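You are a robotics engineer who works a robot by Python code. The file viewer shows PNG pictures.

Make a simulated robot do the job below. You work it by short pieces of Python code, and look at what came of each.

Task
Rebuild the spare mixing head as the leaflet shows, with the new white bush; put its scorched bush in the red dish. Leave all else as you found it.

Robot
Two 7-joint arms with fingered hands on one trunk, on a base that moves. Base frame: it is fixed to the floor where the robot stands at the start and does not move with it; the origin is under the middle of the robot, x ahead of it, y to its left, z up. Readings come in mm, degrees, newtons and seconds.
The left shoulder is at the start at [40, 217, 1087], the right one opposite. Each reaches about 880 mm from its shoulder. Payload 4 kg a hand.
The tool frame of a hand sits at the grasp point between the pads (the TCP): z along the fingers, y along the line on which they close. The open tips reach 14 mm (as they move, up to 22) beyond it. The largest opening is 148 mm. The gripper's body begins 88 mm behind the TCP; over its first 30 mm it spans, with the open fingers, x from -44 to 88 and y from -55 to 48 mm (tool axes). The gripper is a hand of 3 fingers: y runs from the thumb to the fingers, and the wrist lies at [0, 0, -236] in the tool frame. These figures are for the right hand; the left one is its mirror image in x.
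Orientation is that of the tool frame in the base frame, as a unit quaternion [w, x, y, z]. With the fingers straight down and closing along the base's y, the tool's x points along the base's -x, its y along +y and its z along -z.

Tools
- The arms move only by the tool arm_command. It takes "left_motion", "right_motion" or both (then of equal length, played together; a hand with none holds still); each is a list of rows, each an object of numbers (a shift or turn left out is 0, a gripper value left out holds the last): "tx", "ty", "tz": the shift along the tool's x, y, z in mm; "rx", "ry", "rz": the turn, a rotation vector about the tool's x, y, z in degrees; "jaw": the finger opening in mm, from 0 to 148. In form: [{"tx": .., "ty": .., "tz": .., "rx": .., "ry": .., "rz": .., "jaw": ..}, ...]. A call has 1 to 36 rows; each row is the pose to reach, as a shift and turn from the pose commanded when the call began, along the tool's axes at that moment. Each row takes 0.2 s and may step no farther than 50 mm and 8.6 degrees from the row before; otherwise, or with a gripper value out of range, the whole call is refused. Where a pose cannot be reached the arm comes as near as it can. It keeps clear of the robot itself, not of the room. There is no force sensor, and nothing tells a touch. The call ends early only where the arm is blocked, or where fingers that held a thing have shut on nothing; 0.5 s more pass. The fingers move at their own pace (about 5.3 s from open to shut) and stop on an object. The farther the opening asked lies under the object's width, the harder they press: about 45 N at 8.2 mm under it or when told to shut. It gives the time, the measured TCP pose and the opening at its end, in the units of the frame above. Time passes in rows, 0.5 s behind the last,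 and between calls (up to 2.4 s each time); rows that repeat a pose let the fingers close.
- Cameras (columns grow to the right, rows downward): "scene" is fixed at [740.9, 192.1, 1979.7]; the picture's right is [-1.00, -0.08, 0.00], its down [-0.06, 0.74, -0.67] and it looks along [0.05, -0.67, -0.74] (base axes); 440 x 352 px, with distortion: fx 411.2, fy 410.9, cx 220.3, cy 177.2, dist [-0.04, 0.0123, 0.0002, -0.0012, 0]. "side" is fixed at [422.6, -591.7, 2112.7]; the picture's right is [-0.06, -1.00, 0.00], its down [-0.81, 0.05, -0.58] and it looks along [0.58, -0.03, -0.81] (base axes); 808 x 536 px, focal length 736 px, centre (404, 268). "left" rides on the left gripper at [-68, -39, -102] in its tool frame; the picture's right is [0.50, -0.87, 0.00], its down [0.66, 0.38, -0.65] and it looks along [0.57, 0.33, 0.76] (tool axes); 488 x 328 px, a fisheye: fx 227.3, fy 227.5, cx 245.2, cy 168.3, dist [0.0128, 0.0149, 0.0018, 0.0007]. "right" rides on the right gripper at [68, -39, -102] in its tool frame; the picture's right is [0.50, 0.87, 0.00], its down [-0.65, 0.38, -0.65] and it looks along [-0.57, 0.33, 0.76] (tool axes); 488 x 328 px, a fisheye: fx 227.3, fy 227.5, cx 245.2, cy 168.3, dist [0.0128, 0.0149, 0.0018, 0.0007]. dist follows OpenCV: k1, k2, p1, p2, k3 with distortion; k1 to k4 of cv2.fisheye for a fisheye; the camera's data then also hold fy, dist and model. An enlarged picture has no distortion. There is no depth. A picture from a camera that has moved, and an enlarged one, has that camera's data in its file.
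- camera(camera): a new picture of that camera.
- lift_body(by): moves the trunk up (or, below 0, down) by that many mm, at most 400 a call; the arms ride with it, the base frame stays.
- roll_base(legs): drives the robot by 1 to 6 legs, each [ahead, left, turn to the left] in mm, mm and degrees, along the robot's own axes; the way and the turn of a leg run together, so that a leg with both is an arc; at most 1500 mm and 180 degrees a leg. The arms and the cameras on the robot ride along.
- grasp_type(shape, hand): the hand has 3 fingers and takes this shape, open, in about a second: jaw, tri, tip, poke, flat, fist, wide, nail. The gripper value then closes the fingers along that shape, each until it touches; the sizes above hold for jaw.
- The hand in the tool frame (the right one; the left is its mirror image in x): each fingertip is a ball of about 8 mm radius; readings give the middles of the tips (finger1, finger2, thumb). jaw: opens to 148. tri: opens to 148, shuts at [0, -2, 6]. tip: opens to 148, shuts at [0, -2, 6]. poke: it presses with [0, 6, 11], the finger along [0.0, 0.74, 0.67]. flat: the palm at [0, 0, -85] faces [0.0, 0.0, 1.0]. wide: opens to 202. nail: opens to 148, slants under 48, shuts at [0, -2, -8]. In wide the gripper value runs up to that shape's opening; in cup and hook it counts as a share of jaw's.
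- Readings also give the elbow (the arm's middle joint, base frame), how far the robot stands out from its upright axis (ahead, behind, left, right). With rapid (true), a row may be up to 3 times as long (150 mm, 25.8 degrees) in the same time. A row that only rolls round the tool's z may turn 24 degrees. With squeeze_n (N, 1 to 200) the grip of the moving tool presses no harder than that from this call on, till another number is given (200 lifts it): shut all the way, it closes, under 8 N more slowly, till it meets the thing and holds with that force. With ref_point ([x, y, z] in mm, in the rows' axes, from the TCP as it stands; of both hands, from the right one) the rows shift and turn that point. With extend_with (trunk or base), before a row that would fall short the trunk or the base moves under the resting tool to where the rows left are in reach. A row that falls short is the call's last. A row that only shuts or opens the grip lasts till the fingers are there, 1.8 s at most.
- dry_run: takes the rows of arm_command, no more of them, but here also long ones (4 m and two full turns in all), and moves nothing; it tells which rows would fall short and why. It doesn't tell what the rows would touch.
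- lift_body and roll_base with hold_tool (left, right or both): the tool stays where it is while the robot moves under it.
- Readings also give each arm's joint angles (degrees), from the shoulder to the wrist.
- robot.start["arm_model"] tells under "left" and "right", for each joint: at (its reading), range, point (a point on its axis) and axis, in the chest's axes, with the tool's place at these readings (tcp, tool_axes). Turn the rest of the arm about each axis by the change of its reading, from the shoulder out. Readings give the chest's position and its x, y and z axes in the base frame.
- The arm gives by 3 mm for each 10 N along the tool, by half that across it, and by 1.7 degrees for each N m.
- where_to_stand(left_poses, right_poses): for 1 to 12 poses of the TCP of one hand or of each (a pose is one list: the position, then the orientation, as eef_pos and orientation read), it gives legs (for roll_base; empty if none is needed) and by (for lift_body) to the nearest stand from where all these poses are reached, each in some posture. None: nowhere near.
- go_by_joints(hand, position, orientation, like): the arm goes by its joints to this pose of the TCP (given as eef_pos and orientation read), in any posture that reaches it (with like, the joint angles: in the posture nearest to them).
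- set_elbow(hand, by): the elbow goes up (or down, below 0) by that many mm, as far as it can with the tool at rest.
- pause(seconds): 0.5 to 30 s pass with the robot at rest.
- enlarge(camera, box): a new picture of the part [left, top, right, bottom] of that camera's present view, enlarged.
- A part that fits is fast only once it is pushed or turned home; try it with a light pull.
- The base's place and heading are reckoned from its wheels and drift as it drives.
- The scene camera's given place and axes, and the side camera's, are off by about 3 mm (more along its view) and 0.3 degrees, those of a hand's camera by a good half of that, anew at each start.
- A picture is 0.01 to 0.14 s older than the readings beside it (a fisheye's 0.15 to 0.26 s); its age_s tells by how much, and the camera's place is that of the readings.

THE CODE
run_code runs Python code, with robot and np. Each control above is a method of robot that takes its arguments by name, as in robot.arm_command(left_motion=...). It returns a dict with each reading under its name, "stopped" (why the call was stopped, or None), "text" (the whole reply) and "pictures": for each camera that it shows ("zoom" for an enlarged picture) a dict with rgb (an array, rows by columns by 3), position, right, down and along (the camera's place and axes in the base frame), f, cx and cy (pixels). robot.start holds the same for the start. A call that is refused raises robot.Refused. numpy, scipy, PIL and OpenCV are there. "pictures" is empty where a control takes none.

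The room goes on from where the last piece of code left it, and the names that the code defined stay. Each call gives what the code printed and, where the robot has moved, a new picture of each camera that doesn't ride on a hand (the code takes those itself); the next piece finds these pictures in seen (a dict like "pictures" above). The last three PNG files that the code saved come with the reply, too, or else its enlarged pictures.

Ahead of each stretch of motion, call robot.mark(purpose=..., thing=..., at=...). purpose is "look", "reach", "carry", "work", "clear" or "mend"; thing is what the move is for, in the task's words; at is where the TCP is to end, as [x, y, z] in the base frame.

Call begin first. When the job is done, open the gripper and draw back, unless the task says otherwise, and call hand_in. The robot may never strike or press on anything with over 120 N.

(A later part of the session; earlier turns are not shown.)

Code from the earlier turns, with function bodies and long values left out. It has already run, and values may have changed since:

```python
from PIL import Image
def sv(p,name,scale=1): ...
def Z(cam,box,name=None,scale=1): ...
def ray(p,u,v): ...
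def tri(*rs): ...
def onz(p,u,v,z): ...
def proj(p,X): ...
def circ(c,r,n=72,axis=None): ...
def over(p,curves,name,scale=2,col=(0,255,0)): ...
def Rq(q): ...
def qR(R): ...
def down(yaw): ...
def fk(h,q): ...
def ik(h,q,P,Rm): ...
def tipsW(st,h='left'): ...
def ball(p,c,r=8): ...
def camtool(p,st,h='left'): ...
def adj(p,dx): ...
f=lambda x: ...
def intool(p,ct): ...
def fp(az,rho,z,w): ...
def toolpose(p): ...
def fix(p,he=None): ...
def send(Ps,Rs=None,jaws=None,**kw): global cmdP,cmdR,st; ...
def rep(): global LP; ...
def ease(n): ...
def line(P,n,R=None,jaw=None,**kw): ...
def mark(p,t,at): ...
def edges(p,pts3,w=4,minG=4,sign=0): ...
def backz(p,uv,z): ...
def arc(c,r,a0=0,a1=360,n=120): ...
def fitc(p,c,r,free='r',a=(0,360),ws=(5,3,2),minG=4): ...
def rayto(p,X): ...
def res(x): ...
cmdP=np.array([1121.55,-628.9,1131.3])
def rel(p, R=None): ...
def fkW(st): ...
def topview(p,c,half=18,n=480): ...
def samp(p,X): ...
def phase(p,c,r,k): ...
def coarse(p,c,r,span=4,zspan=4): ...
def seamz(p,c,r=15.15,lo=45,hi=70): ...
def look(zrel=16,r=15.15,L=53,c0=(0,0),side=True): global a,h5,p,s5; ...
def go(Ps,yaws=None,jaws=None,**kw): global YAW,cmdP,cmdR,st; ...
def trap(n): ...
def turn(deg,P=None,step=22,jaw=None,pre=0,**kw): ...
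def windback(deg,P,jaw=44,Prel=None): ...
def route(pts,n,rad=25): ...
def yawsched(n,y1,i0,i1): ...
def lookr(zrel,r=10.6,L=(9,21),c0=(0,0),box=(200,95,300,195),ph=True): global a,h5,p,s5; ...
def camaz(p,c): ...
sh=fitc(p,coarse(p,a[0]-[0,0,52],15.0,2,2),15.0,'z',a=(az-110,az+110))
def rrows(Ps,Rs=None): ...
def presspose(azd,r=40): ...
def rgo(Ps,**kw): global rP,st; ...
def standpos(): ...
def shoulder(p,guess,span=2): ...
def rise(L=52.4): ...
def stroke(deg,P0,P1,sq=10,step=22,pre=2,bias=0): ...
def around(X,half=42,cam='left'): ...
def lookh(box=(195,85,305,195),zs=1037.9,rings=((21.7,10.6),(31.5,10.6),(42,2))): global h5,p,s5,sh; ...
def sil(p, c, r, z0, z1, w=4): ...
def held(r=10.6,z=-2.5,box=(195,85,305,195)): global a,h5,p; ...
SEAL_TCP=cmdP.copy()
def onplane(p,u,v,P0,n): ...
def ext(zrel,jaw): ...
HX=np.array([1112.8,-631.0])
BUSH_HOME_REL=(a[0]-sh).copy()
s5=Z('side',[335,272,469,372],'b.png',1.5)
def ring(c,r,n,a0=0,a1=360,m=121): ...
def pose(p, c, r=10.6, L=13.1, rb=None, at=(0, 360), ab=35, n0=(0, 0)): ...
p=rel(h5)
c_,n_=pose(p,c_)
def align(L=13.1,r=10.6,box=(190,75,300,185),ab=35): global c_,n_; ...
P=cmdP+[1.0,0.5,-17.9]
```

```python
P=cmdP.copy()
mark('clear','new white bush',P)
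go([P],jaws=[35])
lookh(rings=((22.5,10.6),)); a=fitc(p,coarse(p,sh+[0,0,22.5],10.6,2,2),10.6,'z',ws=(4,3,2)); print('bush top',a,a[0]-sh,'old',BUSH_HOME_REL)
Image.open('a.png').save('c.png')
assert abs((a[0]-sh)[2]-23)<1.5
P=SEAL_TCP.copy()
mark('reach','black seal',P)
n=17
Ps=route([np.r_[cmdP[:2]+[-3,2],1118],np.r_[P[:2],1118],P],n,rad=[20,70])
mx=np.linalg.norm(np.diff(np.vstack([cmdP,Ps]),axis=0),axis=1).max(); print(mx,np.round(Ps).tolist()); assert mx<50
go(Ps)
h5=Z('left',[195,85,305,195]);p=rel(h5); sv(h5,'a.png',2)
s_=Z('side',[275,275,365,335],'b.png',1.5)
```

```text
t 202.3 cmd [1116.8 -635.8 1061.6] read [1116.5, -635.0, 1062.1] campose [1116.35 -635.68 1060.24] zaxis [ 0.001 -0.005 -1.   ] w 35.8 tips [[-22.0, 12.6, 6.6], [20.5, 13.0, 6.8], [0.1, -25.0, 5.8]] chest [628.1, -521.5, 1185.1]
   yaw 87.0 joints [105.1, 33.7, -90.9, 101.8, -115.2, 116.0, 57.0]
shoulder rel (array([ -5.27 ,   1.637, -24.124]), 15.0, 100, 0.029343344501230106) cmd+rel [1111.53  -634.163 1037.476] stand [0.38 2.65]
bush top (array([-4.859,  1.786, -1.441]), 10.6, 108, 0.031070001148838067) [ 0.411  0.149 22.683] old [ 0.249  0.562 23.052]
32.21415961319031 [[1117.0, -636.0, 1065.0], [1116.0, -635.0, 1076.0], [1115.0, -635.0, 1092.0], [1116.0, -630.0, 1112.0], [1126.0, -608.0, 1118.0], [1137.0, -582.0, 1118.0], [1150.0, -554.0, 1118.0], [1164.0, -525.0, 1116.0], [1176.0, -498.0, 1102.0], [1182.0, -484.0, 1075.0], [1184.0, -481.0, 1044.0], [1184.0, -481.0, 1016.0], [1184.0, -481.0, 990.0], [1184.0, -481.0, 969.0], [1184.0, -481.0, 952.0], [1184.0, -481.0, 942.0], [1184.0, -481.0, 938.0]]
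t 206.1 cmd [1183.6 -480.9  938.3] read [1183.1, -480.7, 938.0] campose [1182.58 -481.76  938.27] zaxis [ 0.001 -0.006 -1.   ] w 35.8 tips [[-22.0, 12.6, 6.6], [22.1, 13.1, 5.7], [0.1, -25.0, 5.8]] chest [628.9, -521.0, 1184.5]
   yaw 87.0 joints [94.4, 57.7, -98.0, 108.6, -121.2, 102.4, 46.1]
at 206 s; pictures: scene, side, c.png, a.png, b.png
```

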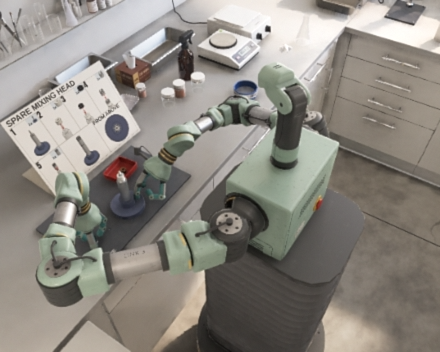

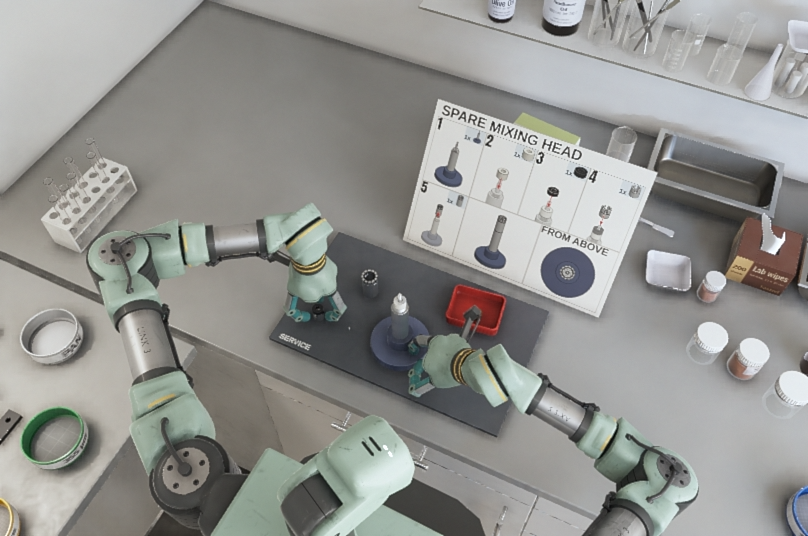

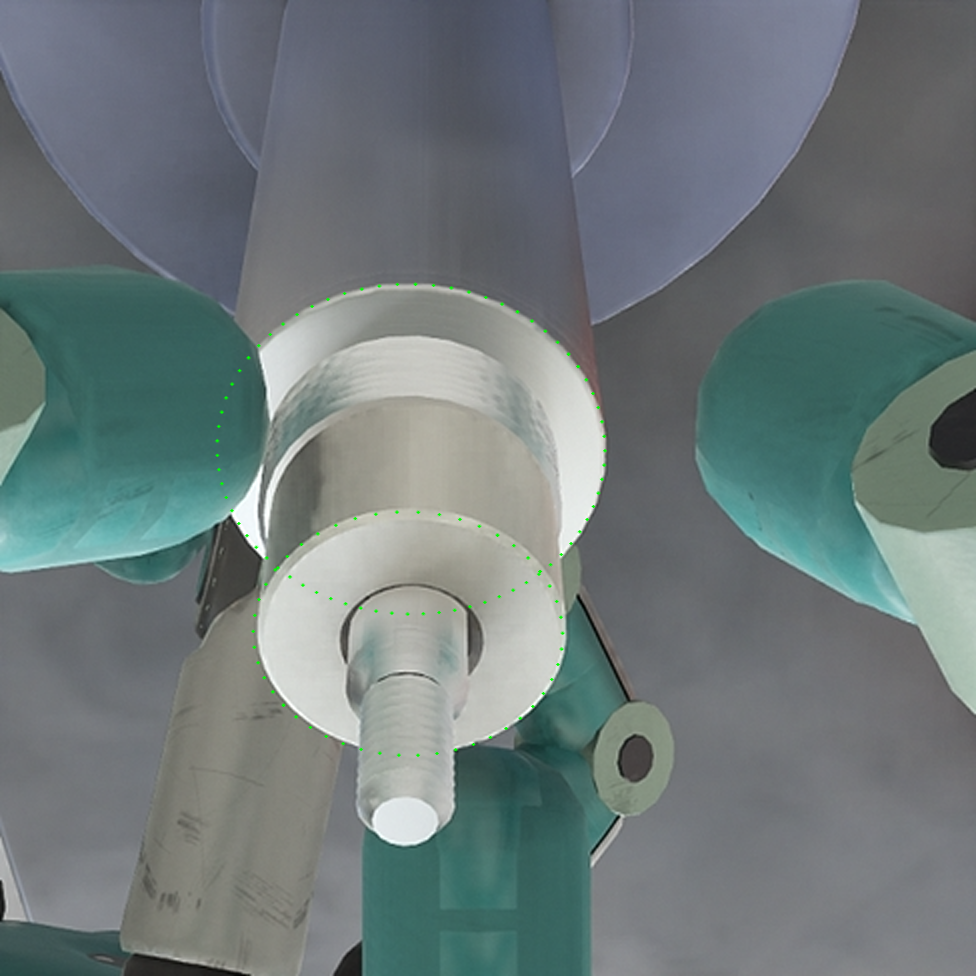

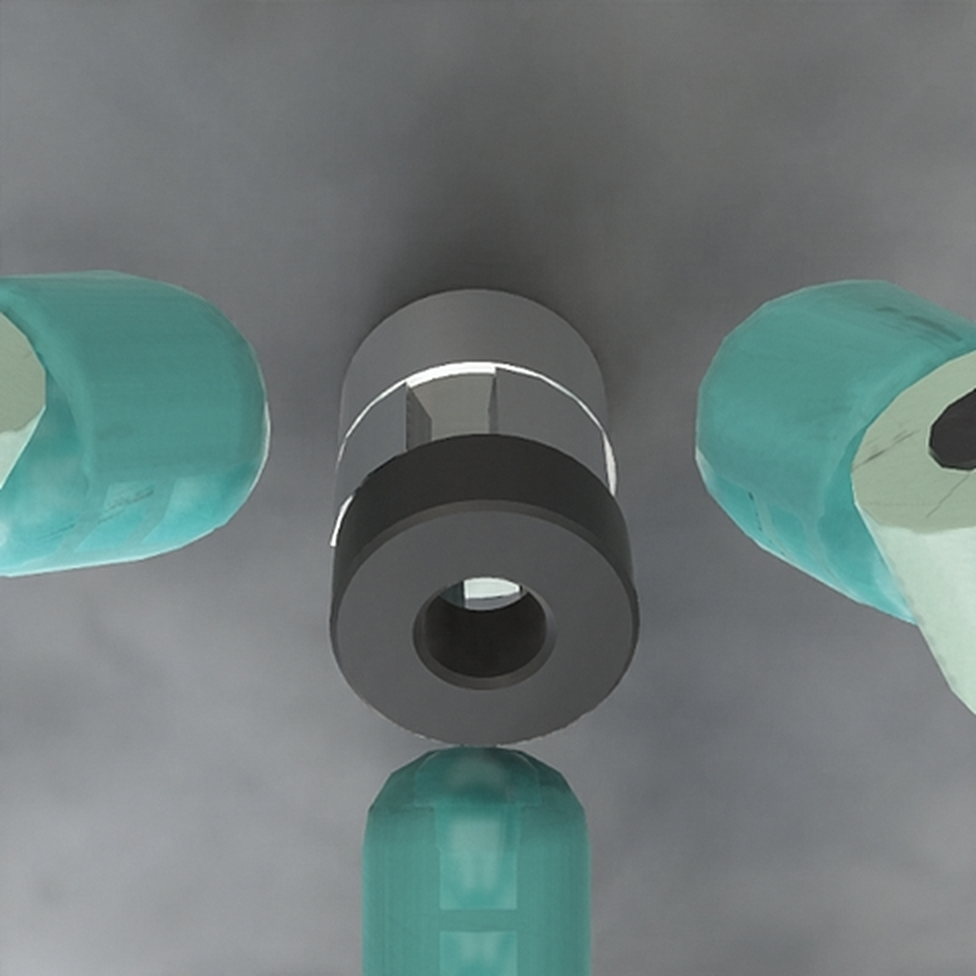

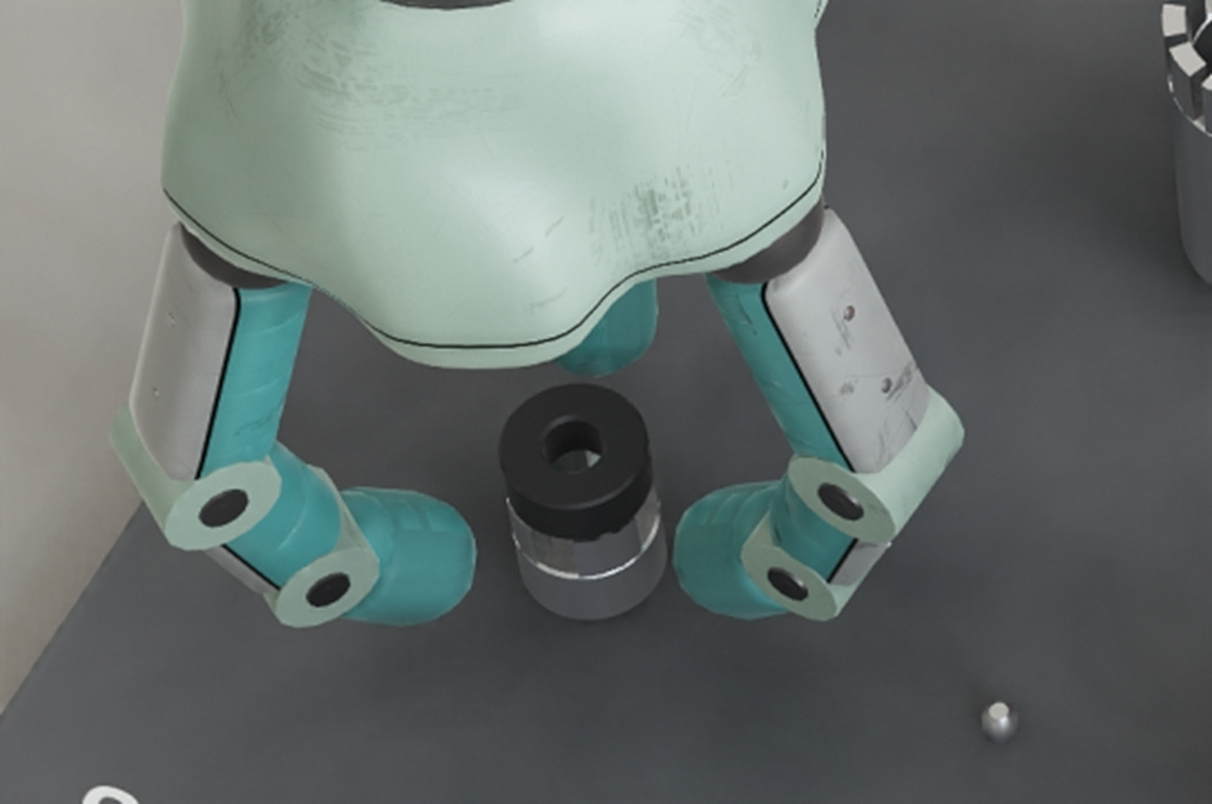

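```python
c_=fitc(p,onz(p,484/2,622/2,-1.6),10.6,'z',ws=(3,2))[0]; print(c_); c_,n_=pose(p,c_,L=7.9)
P=cmdP+[0,0,0.3]
go([P,P],jaws=[0,0],squeeze_n=8)
h5=Z('left',[195,85,305,195]);p=rel(h5); sv(h5,'c.png',1.5)
b0=held(z=-1.8); 
assert np.linalg.norm(b0-[-.9,-.5,-1.8])<3
mark('carry','black seal',np.r_[HX,1070])
P=cmdP+[0,0,12]
go([cmdP+(P-cmdP)*k for k in ease(3)])
b0=held(z=-1.8); c_,n_=pose(p,b0,L=7.9)
over(p,[ring(c_,10.6,n_,m=49),ring(c_-7.9*n_,10.6,n_,m=49)],'a.png',2)
s_=Z('side',[275,275,365,335],'b.png',1.5)
```

```text
[-0.408 -0.516 -1.711]
top [-0.37 -0.45 -1.62] tilt deg [-0.08  0.01] bottom [-0.36 -0.45 -9.52] 108 41 0.019
t 207.7 cmd [1183.6 -480.9  938.6] read [1183.0, -480.5, 938.2] campose [1182.5  -481.56  938.47] zaxis [ 0.001 -0.006 -1.   ] w 17.3 tips [[-13.1, 8.0, 5.6], [13.9, 7.3, 5.3], [-0.3, -16.3, 6.0]] chest [628.9, -520.9, 1184.5]
   yaw 87.0 joints [94.5, 57.7, -98.0, 108.7, -121.2, 102.4, 46.1]
held top (array([-0.738, -1.6  , -0.31 ]), 10.6, 119, 0.03742858463583154)
t 208.7 cmd [1183.6 -480.9  950.6] read [1184.7, -482.5, 950.2] campose [1183.87 -483.15  949.57] zaxis [ 0.002 -0.007 -1.   ] w 17.3 tips [[-13.1, 8.0, 5.6], [13.9, 7.3, 5.3], [-0.3, -16.3, 6.0]] chest [628.9, -521.0, 1184.5]
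   yaw 87.0 joints [95.9, 57.7, -97.8, 108.5, -120.8, 103.9, 45.2]
held top (array([-0.627, -1.743, -0.219]), 10.6, 119, 0.03382296485865588)
top [-0.53 -1.61 -0.14] tilt deg [0.59 0.47] bottom [-0.61 -1.67 -8.04] 116 35 0.026
at 209 s; pictures: scene, side, c.png, a.png, b.png
```

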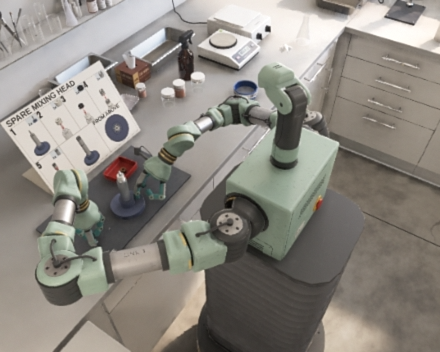

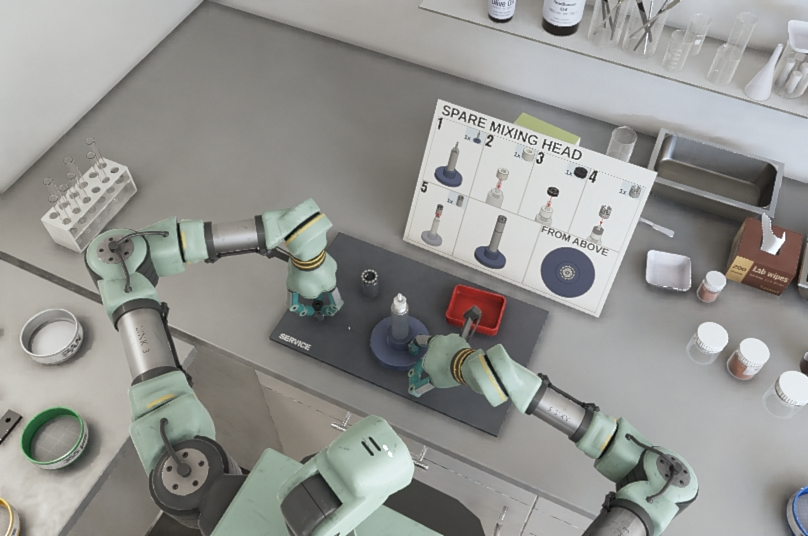

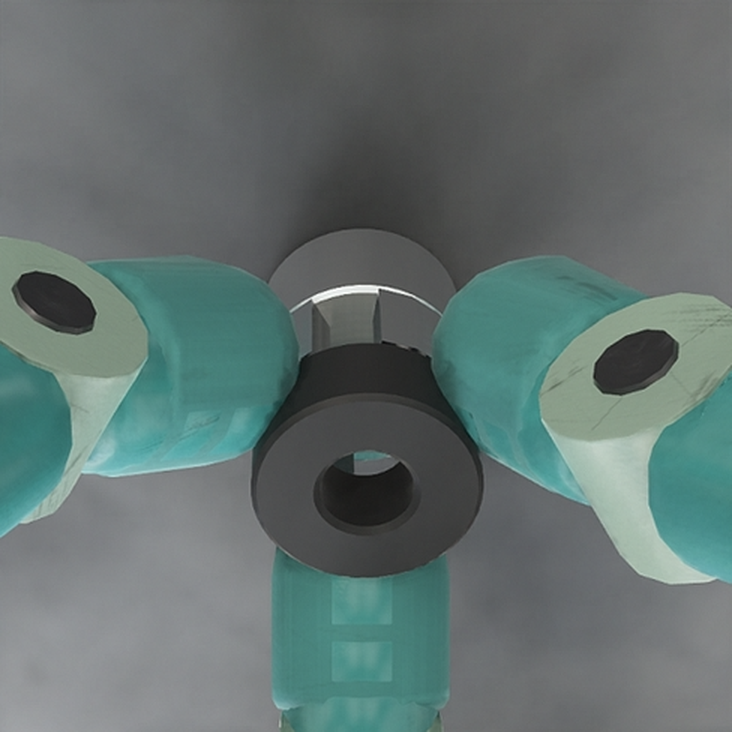

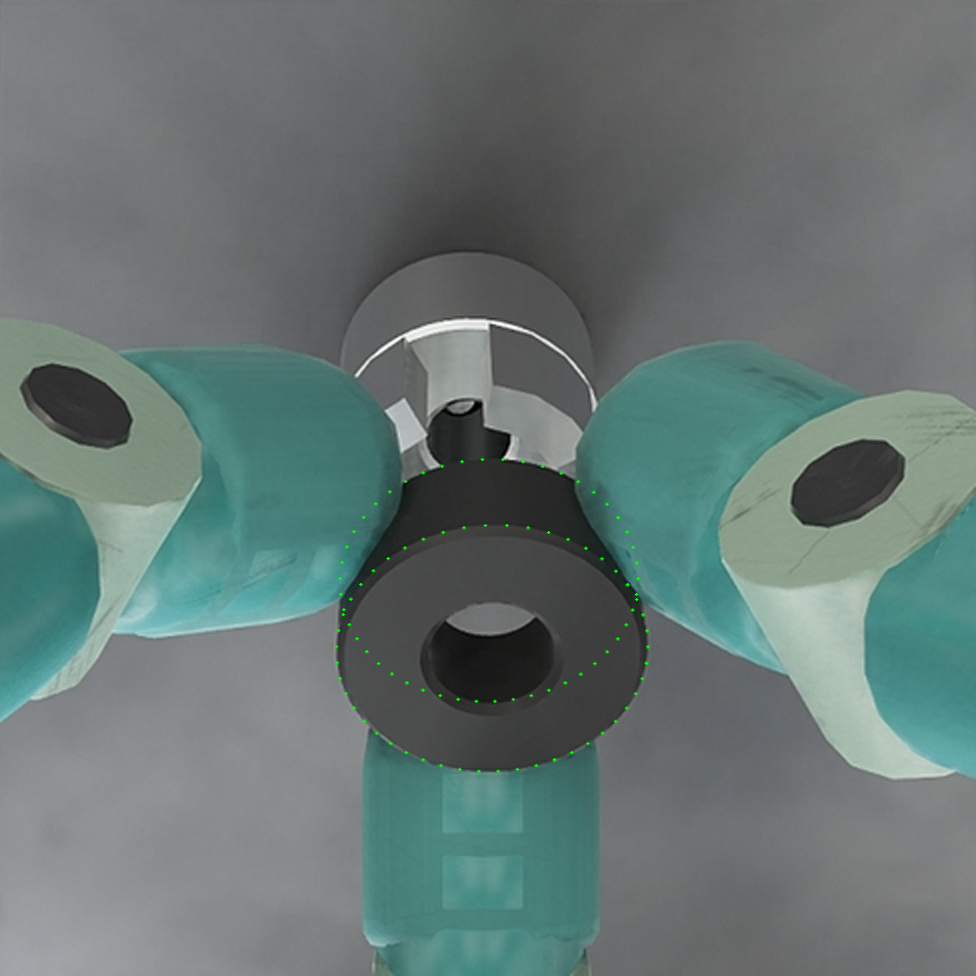

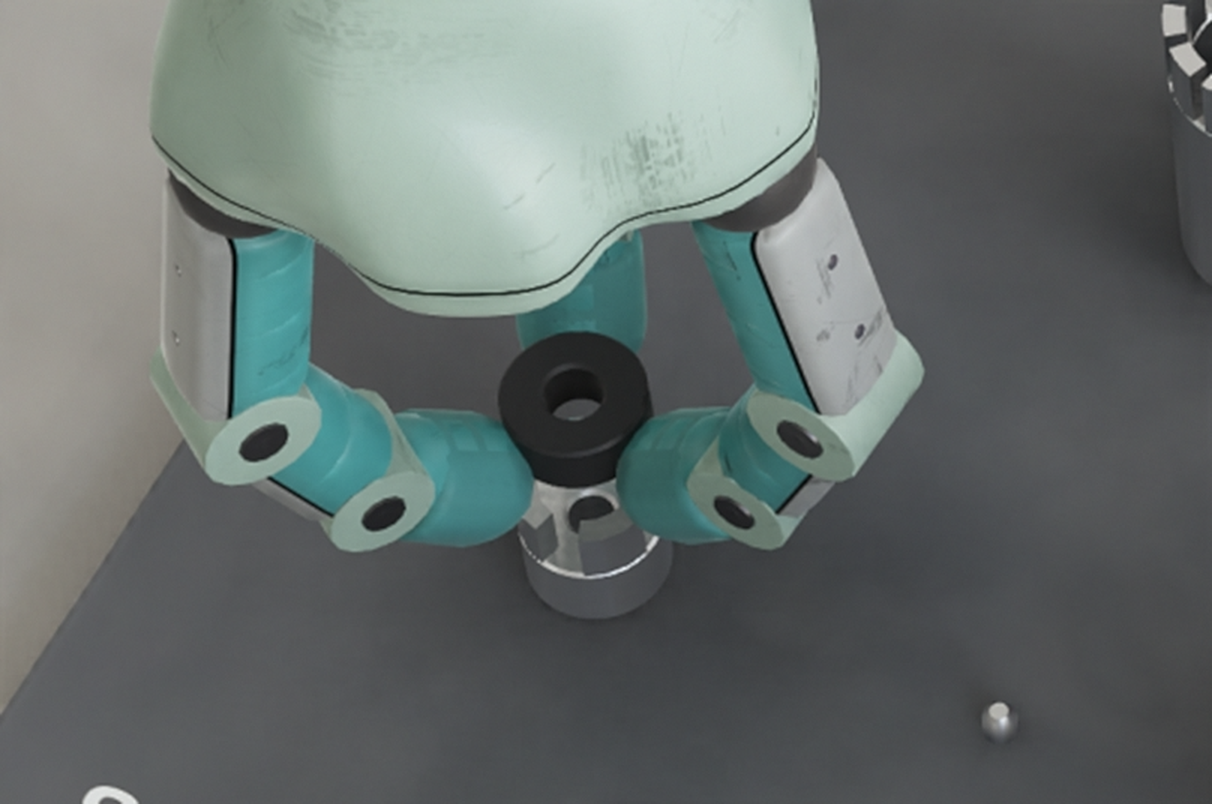

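```python
P=np.array([1111.8,-632.2,1088.3])
n=15
Ps=route([np.r_[cmdP[:2],1118],np.r_[P[:2],1118],P],n,rad=[70,18])
mx=np.linalg.norm(np.diff(np.vstack([cmdP,Ps]),axis=0),axis=1).max(); print(mx,np.round(Ps).tolist()); assert mx<50
go(Ps)
align(L=7.9,box=(190,85,300,195))
```

```text
32.553991155940324 [[1184.0, -481.0, 955.0], [1184.0, -481.0, 967.0], [1184.0, -481.0, 985.0], [1184.0, -481.0, 1009.0], [1184.0, -481.0, 1037.0], [1183.0, -482.0, 1067.0], [1178.0, -494.0, 1097.0], [1166.0, -518.0, 1114.0], [1152.0, -548.0, 1118.0], [1139.0, -575.0, 1118.0], [1127.0, -600.0, 1118.0], [1117.0, -622.0, 1117.0], [1112.0, -632.0, 1104.0], [1112.0, -632.0, 1093.0], [1112.0, -632.0, 1088.0]]
t 212.2 cmd [1111.8 -632.2 1088.3] read [1113.1, -633.5, 1086.3] campose [1111.77 -634.42 1086.98] zaxis [ 0.002 -0.007 -1.   ] w 17.1 tips [[-13.1, 8.0, 5.6], [13.9, 7.3, 5.3], [-0.3, -16.3, 6.0]] chest [629.3, -521.4, 1184.6]
   yaw 87.0 joints [108.5, 33.4, -91.0, 101.1, -113.1, 117.9, 55.9]
shoulder rel (array([ -0.88 ,  -0.301, -49.806]), 15.0, 120, 0.017124834004373035) cmd+rel [1110.92  -632.501 1038.494] stand [0.54 2.88]
top [-0.64 -1.5  -0.38] tilt deg [-0.06  1.25] bottom [-0.64 -1.67 -8.28] 112 41 0.02
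shoulder - part bottom [ -0.24   1.37 -41.52]  top [ -0.24   1.2  -49.42]
side: shoulder - top [  0.18   1.71 -49.2 ]
at 212 s; pictures: scene, side, a.png, b.png
```

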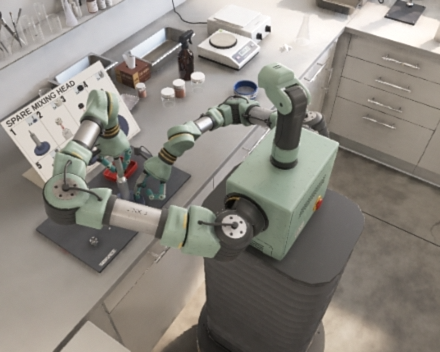

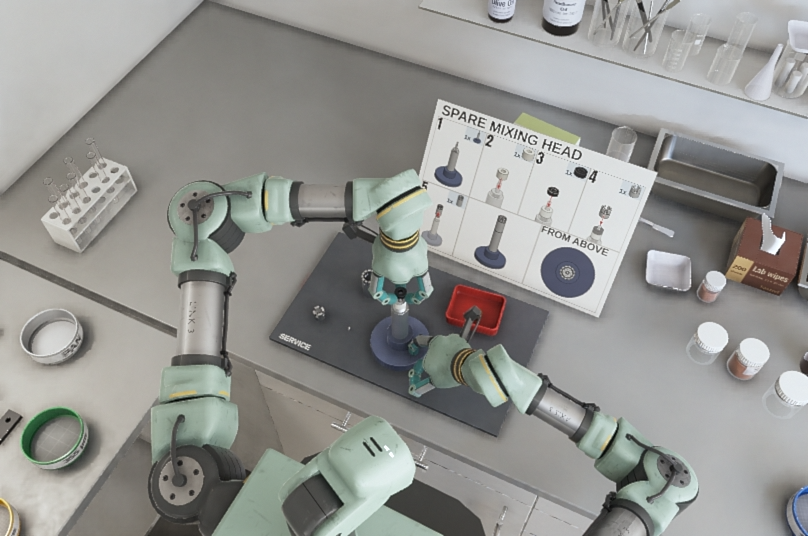

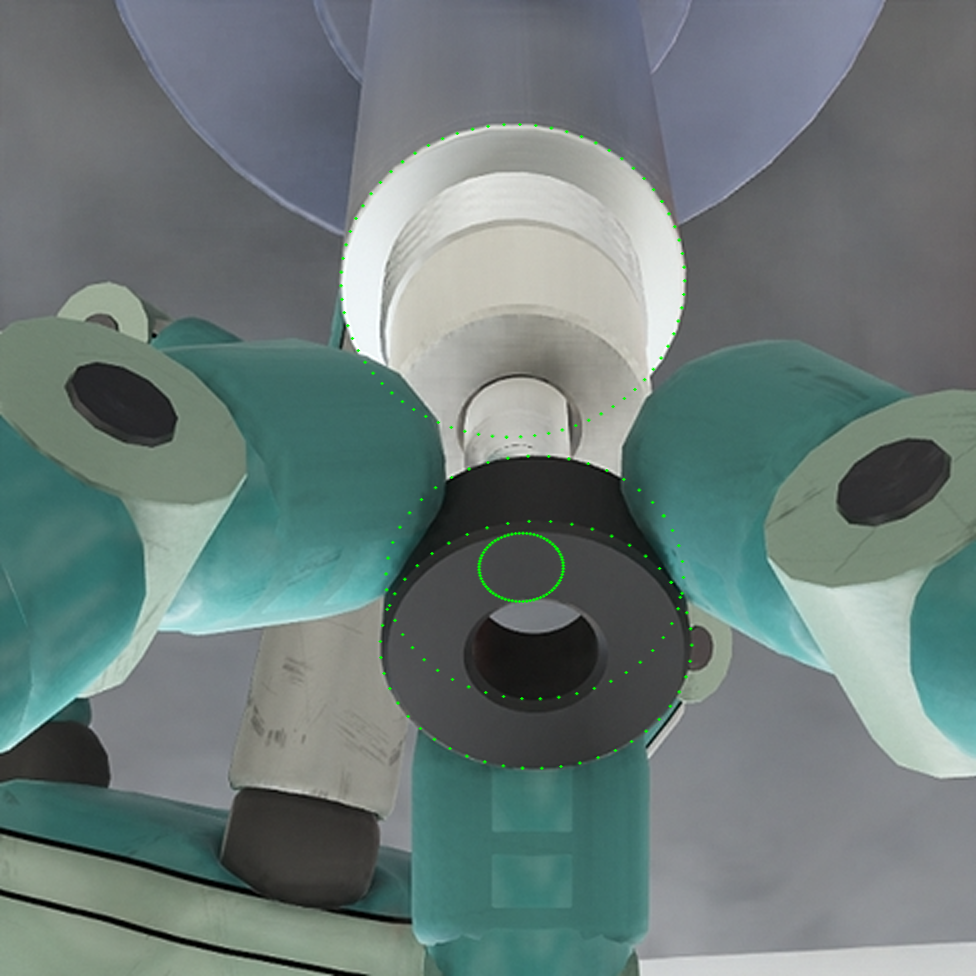

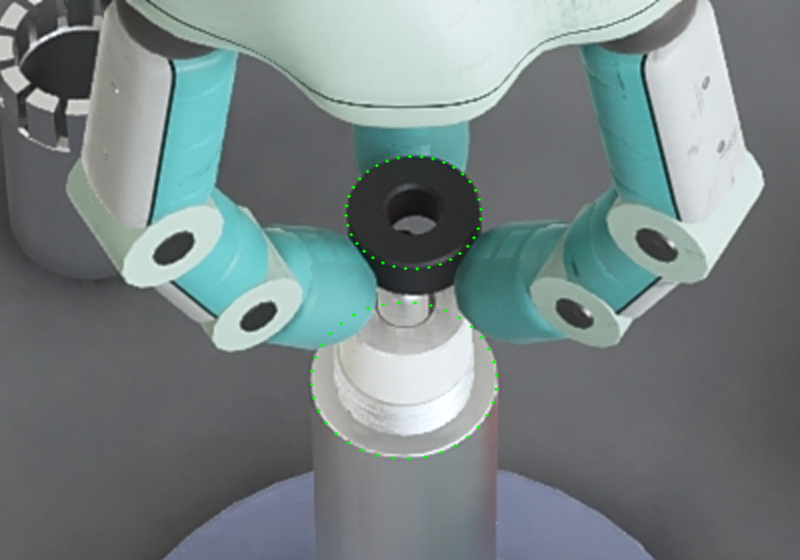

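```python
P0=cmdP.copy()
go([P0+[0.1,1.2,0],P0+[0.2,1.8,-0.4],P0+[0.25,1.8,-2],P0+[0.3,1.8,-5],P0+[0.35,1.8,-7.5],P0+[0.4,1.8,-8.5]])
align(L=7.9,box=(190,85,300,195))
```

```text
t 213.7 cmd [1112.2 -630.4 1079.8] read [1113.6, -631.3, 1079.8] campose [1112.19 -631.67 1080.07] zaxis [ 0.002 -0.005 -1.   ] w 17.1 tips [[-13.1, 8.0, 5.6], [13.9, 7.3, 5.3], [-0.3, -16.3, 6.0]] chest [629.6, -521.3, 1184.6]
   yaw 87.0 joints [107.9, 34.0, -91.0, 101.9, -113.4, 117.3, 56.4]
shoulder rel (array([ -1.165,  -2.78 , -45.044]), 15.0, 120, 0.01780087639609107) cmd+rel [1111.035 -633.18  1034.756] stand [0.53 2.88]
top [-0.65 -1.49 -0.39] tilt deg [0.08 1.13] bottom [-0.66 -1.65 -8.28] 112 41 0.025
shoulder - part bottom [ -0.51  -1.13 -36.76]  top [ -0.52  -1.29 -44.66]
side: shoulder - top [  0.33  -0.89 -44.  ]
at 214 s; pictures: scene, side, a.png, b.png
```

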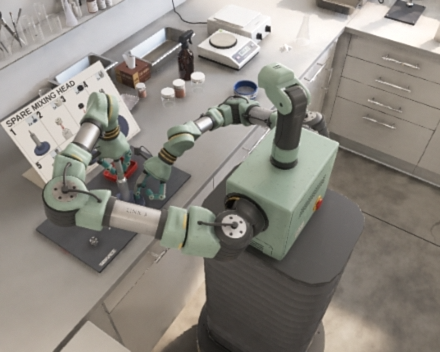

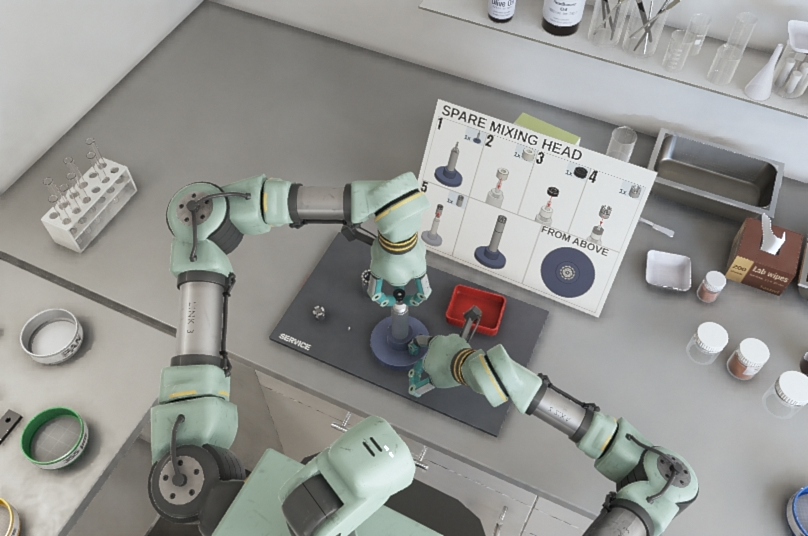

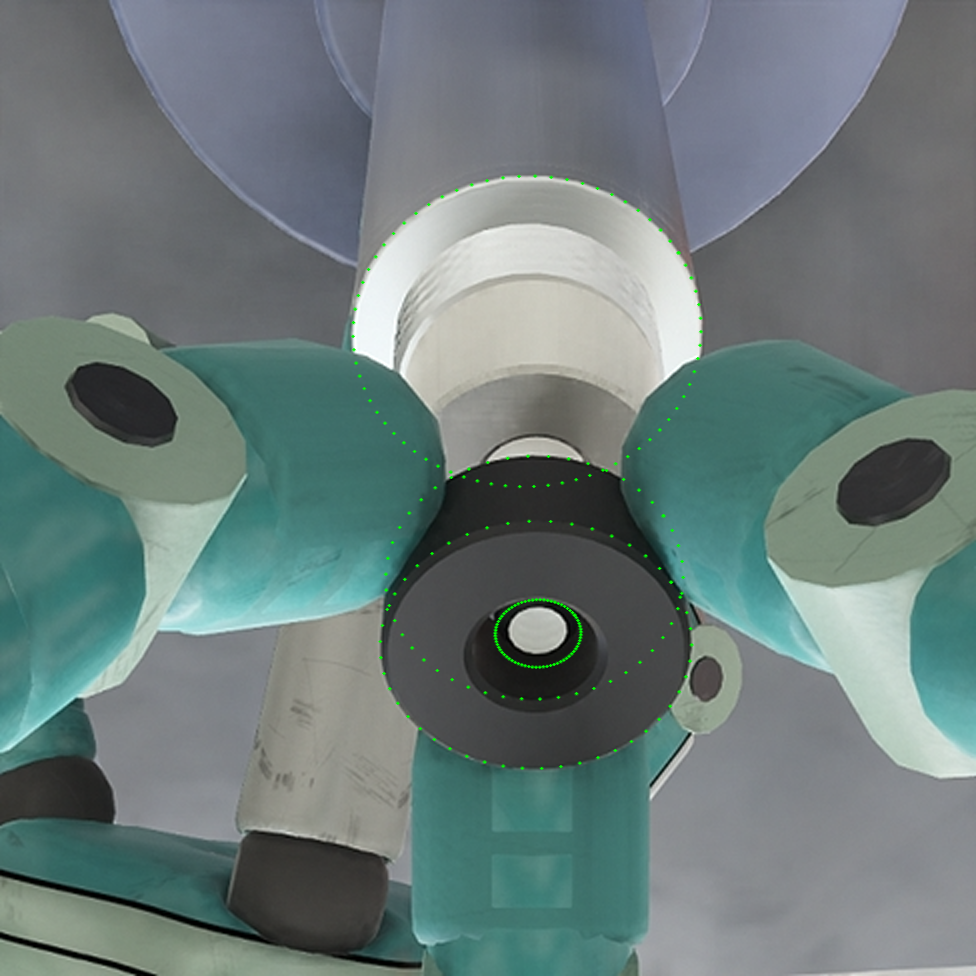

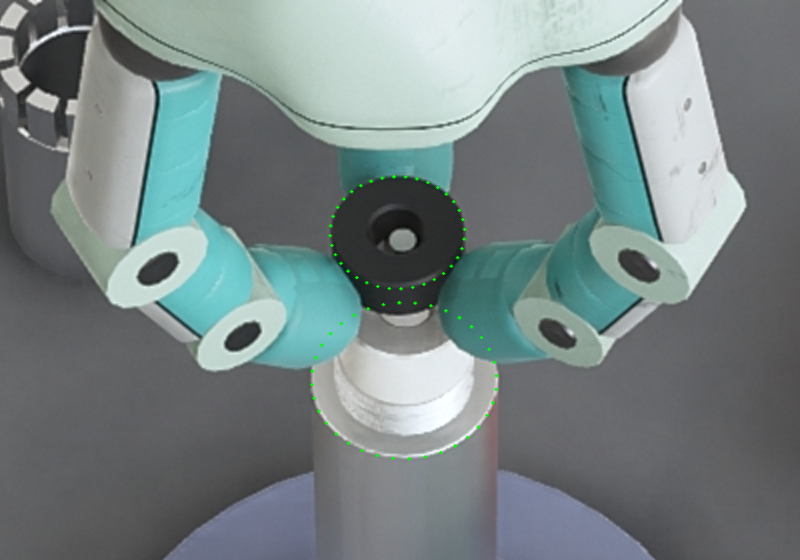

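```python
P=cmdP+[0.5,-0.55,-14.2]
go([cmdP+(P-cmdP)*np.array([k,min(1,k*2+.4),k]) for k in ease(6)])
align(L=7.9,box=(190,85,300,195))
```

```text
t 215.4 cmd [1112.7  -630.95 1065.6 ] read [1113.0, -631.9, 1068.8] campose [1113.09 -632.04 1068.96] zaxis [ 0.001 -0.007 -1.   ] w 18.6 tips [[-13.1, 8.0, 5.6], [14.1, 9.3, 5.1], [0.5, -15.4, 5.2]] chest [627.7, -521.1, 1184.1]
   yaw 87.0 joints [106.5, 34.2, -91.1, 102.5, -114.1, 116.2, 57.2]
shoulder rel (array([ -1.423,  -2.22 , -32.299]), 15.0, 103, 0.016656583178187745) cmd+rel [1111.277 -633.17  1033.301] stand [0.49 2.86]
top [-1.03 -1.48  0.13] tilt deg [-0.25  1.31] bottom [-0.99 -1.66 -7.76] 118 39 0.029
shoulder - part bottom [ -0.43  -0.56 -24.53]  top [ -0.4   -0.74 -32.43]
side: shoulder - top [  0.03  -0.44 -32.21]
at 215 s; pictures: scene, side, a.png, b.png
```

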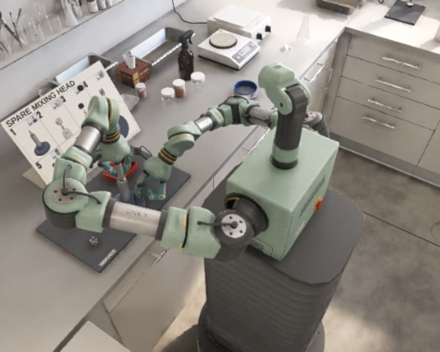

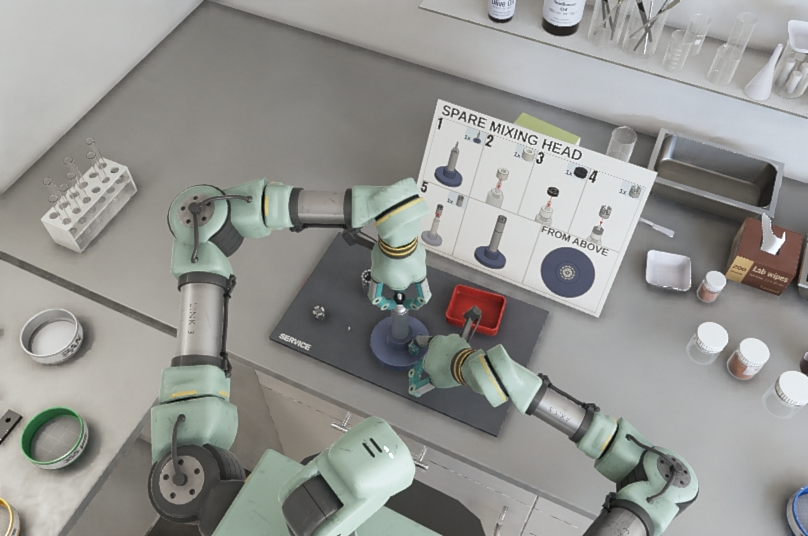

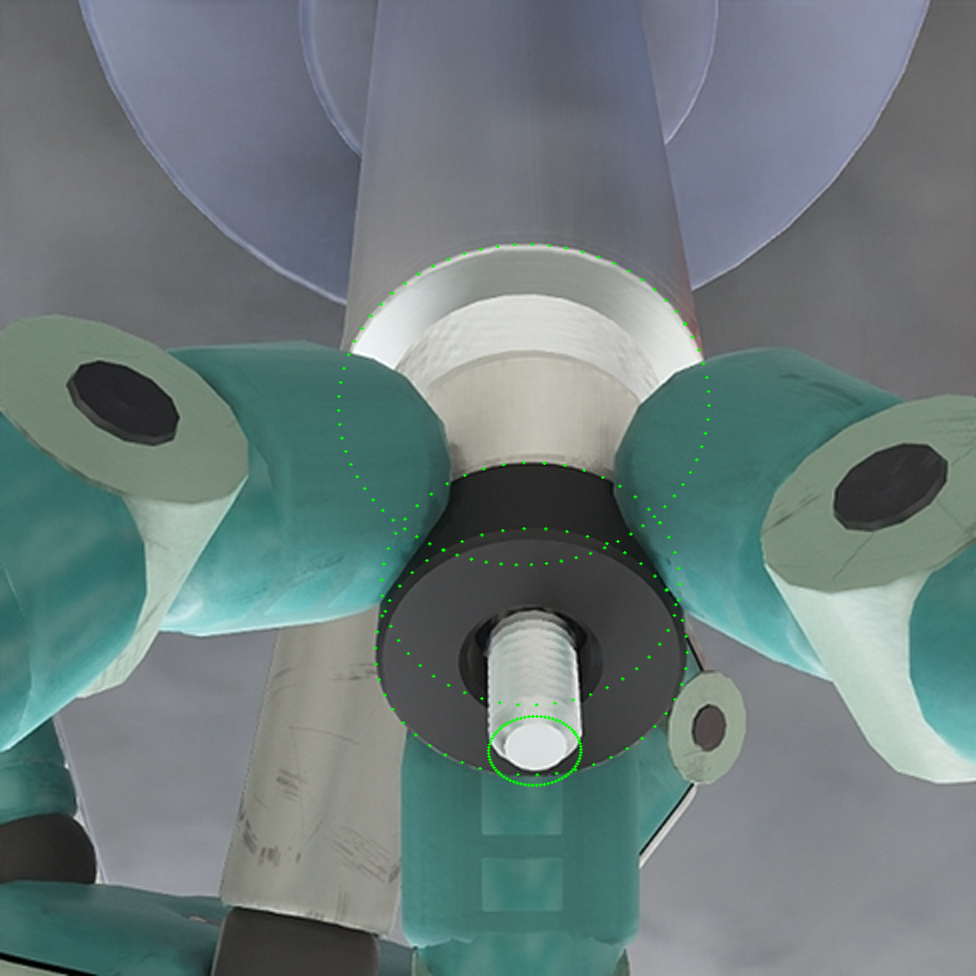

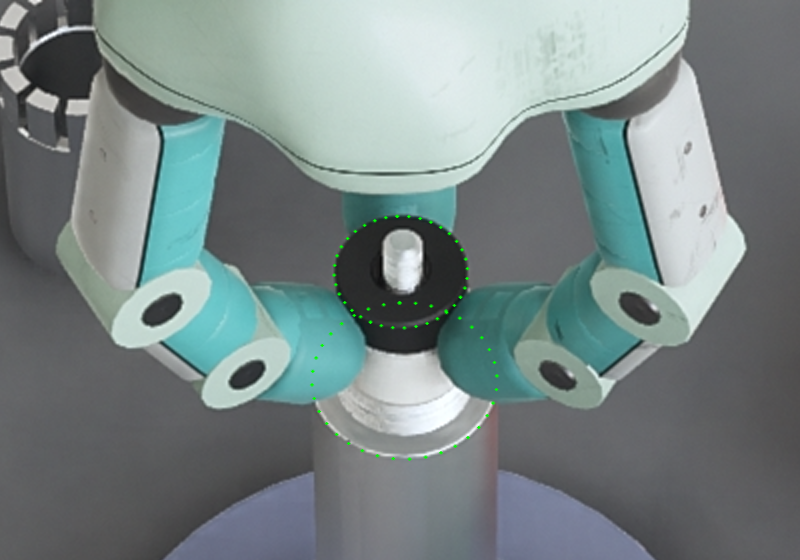

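```python
P=cmdP+[0,0,1.5]
mark('clear','black seal',P)
go([P],jaws=[35])
lookh(rings=())
g=sh+[0.3,0.5,31.8]
a=fitc(p,g,10.6,'z',a=(camaz(p,g)+65,camaz(p,g)+295),ws=(6,4,2)); print('seal top',a,a[0]-sh)
c_,n_=pose(p,a[0],L=7.9,ab=60); print(c_-sh)
over(p,[ring(c_,10.6,n_,m=49),ring(c_-7.9*n_,10.6,n_,m=49)],'a.png',2)
Z('side',[378,285,422,325],'b.png',1.5)
Z('right',[0,65,80,165],'c.png',2)
```

```text
t 216.3 cmd [1112.7  -630.95 1067.1 ] read [1113.9, -630.5, 1065.5] campose [1113.56 -632.63 1065.87] zaxis [ 0.002 -0.003 -1.   ] w 30.2 tips [[-18.6, 11.0, 6.2], [19.7, 12.0, 5.0], [0.1, -21.9, 5.5]] chest [628.4, -522.3, 1183.8]
   yaw 87.0 joints [106.3, 34.1, -91.2, 102.6, -114.2, 116.1, 57.5]
shoulder rel (array([ -1.474,  -2.084, -30.473]), 15.0, 97, 0.018546195940359667) cmd+rel [1111.226 -633.034 1036.627] stand [0.48 2.82]
seal top (array([-0.93 , -1.362,  1.603]), 10.6, 119, 0.0751256035915695) [ 0.544  0.723 32.076]
top [-1.07 -1.62  1.37] tilt deg [ 0.37 -0.44] bottom [-1.12 -1.56 -6.53] 99 41 0.035
[ 0.404  0.468 31.847]
at 216 s; pictures: scene, side, a.png, b.png, c.png
```

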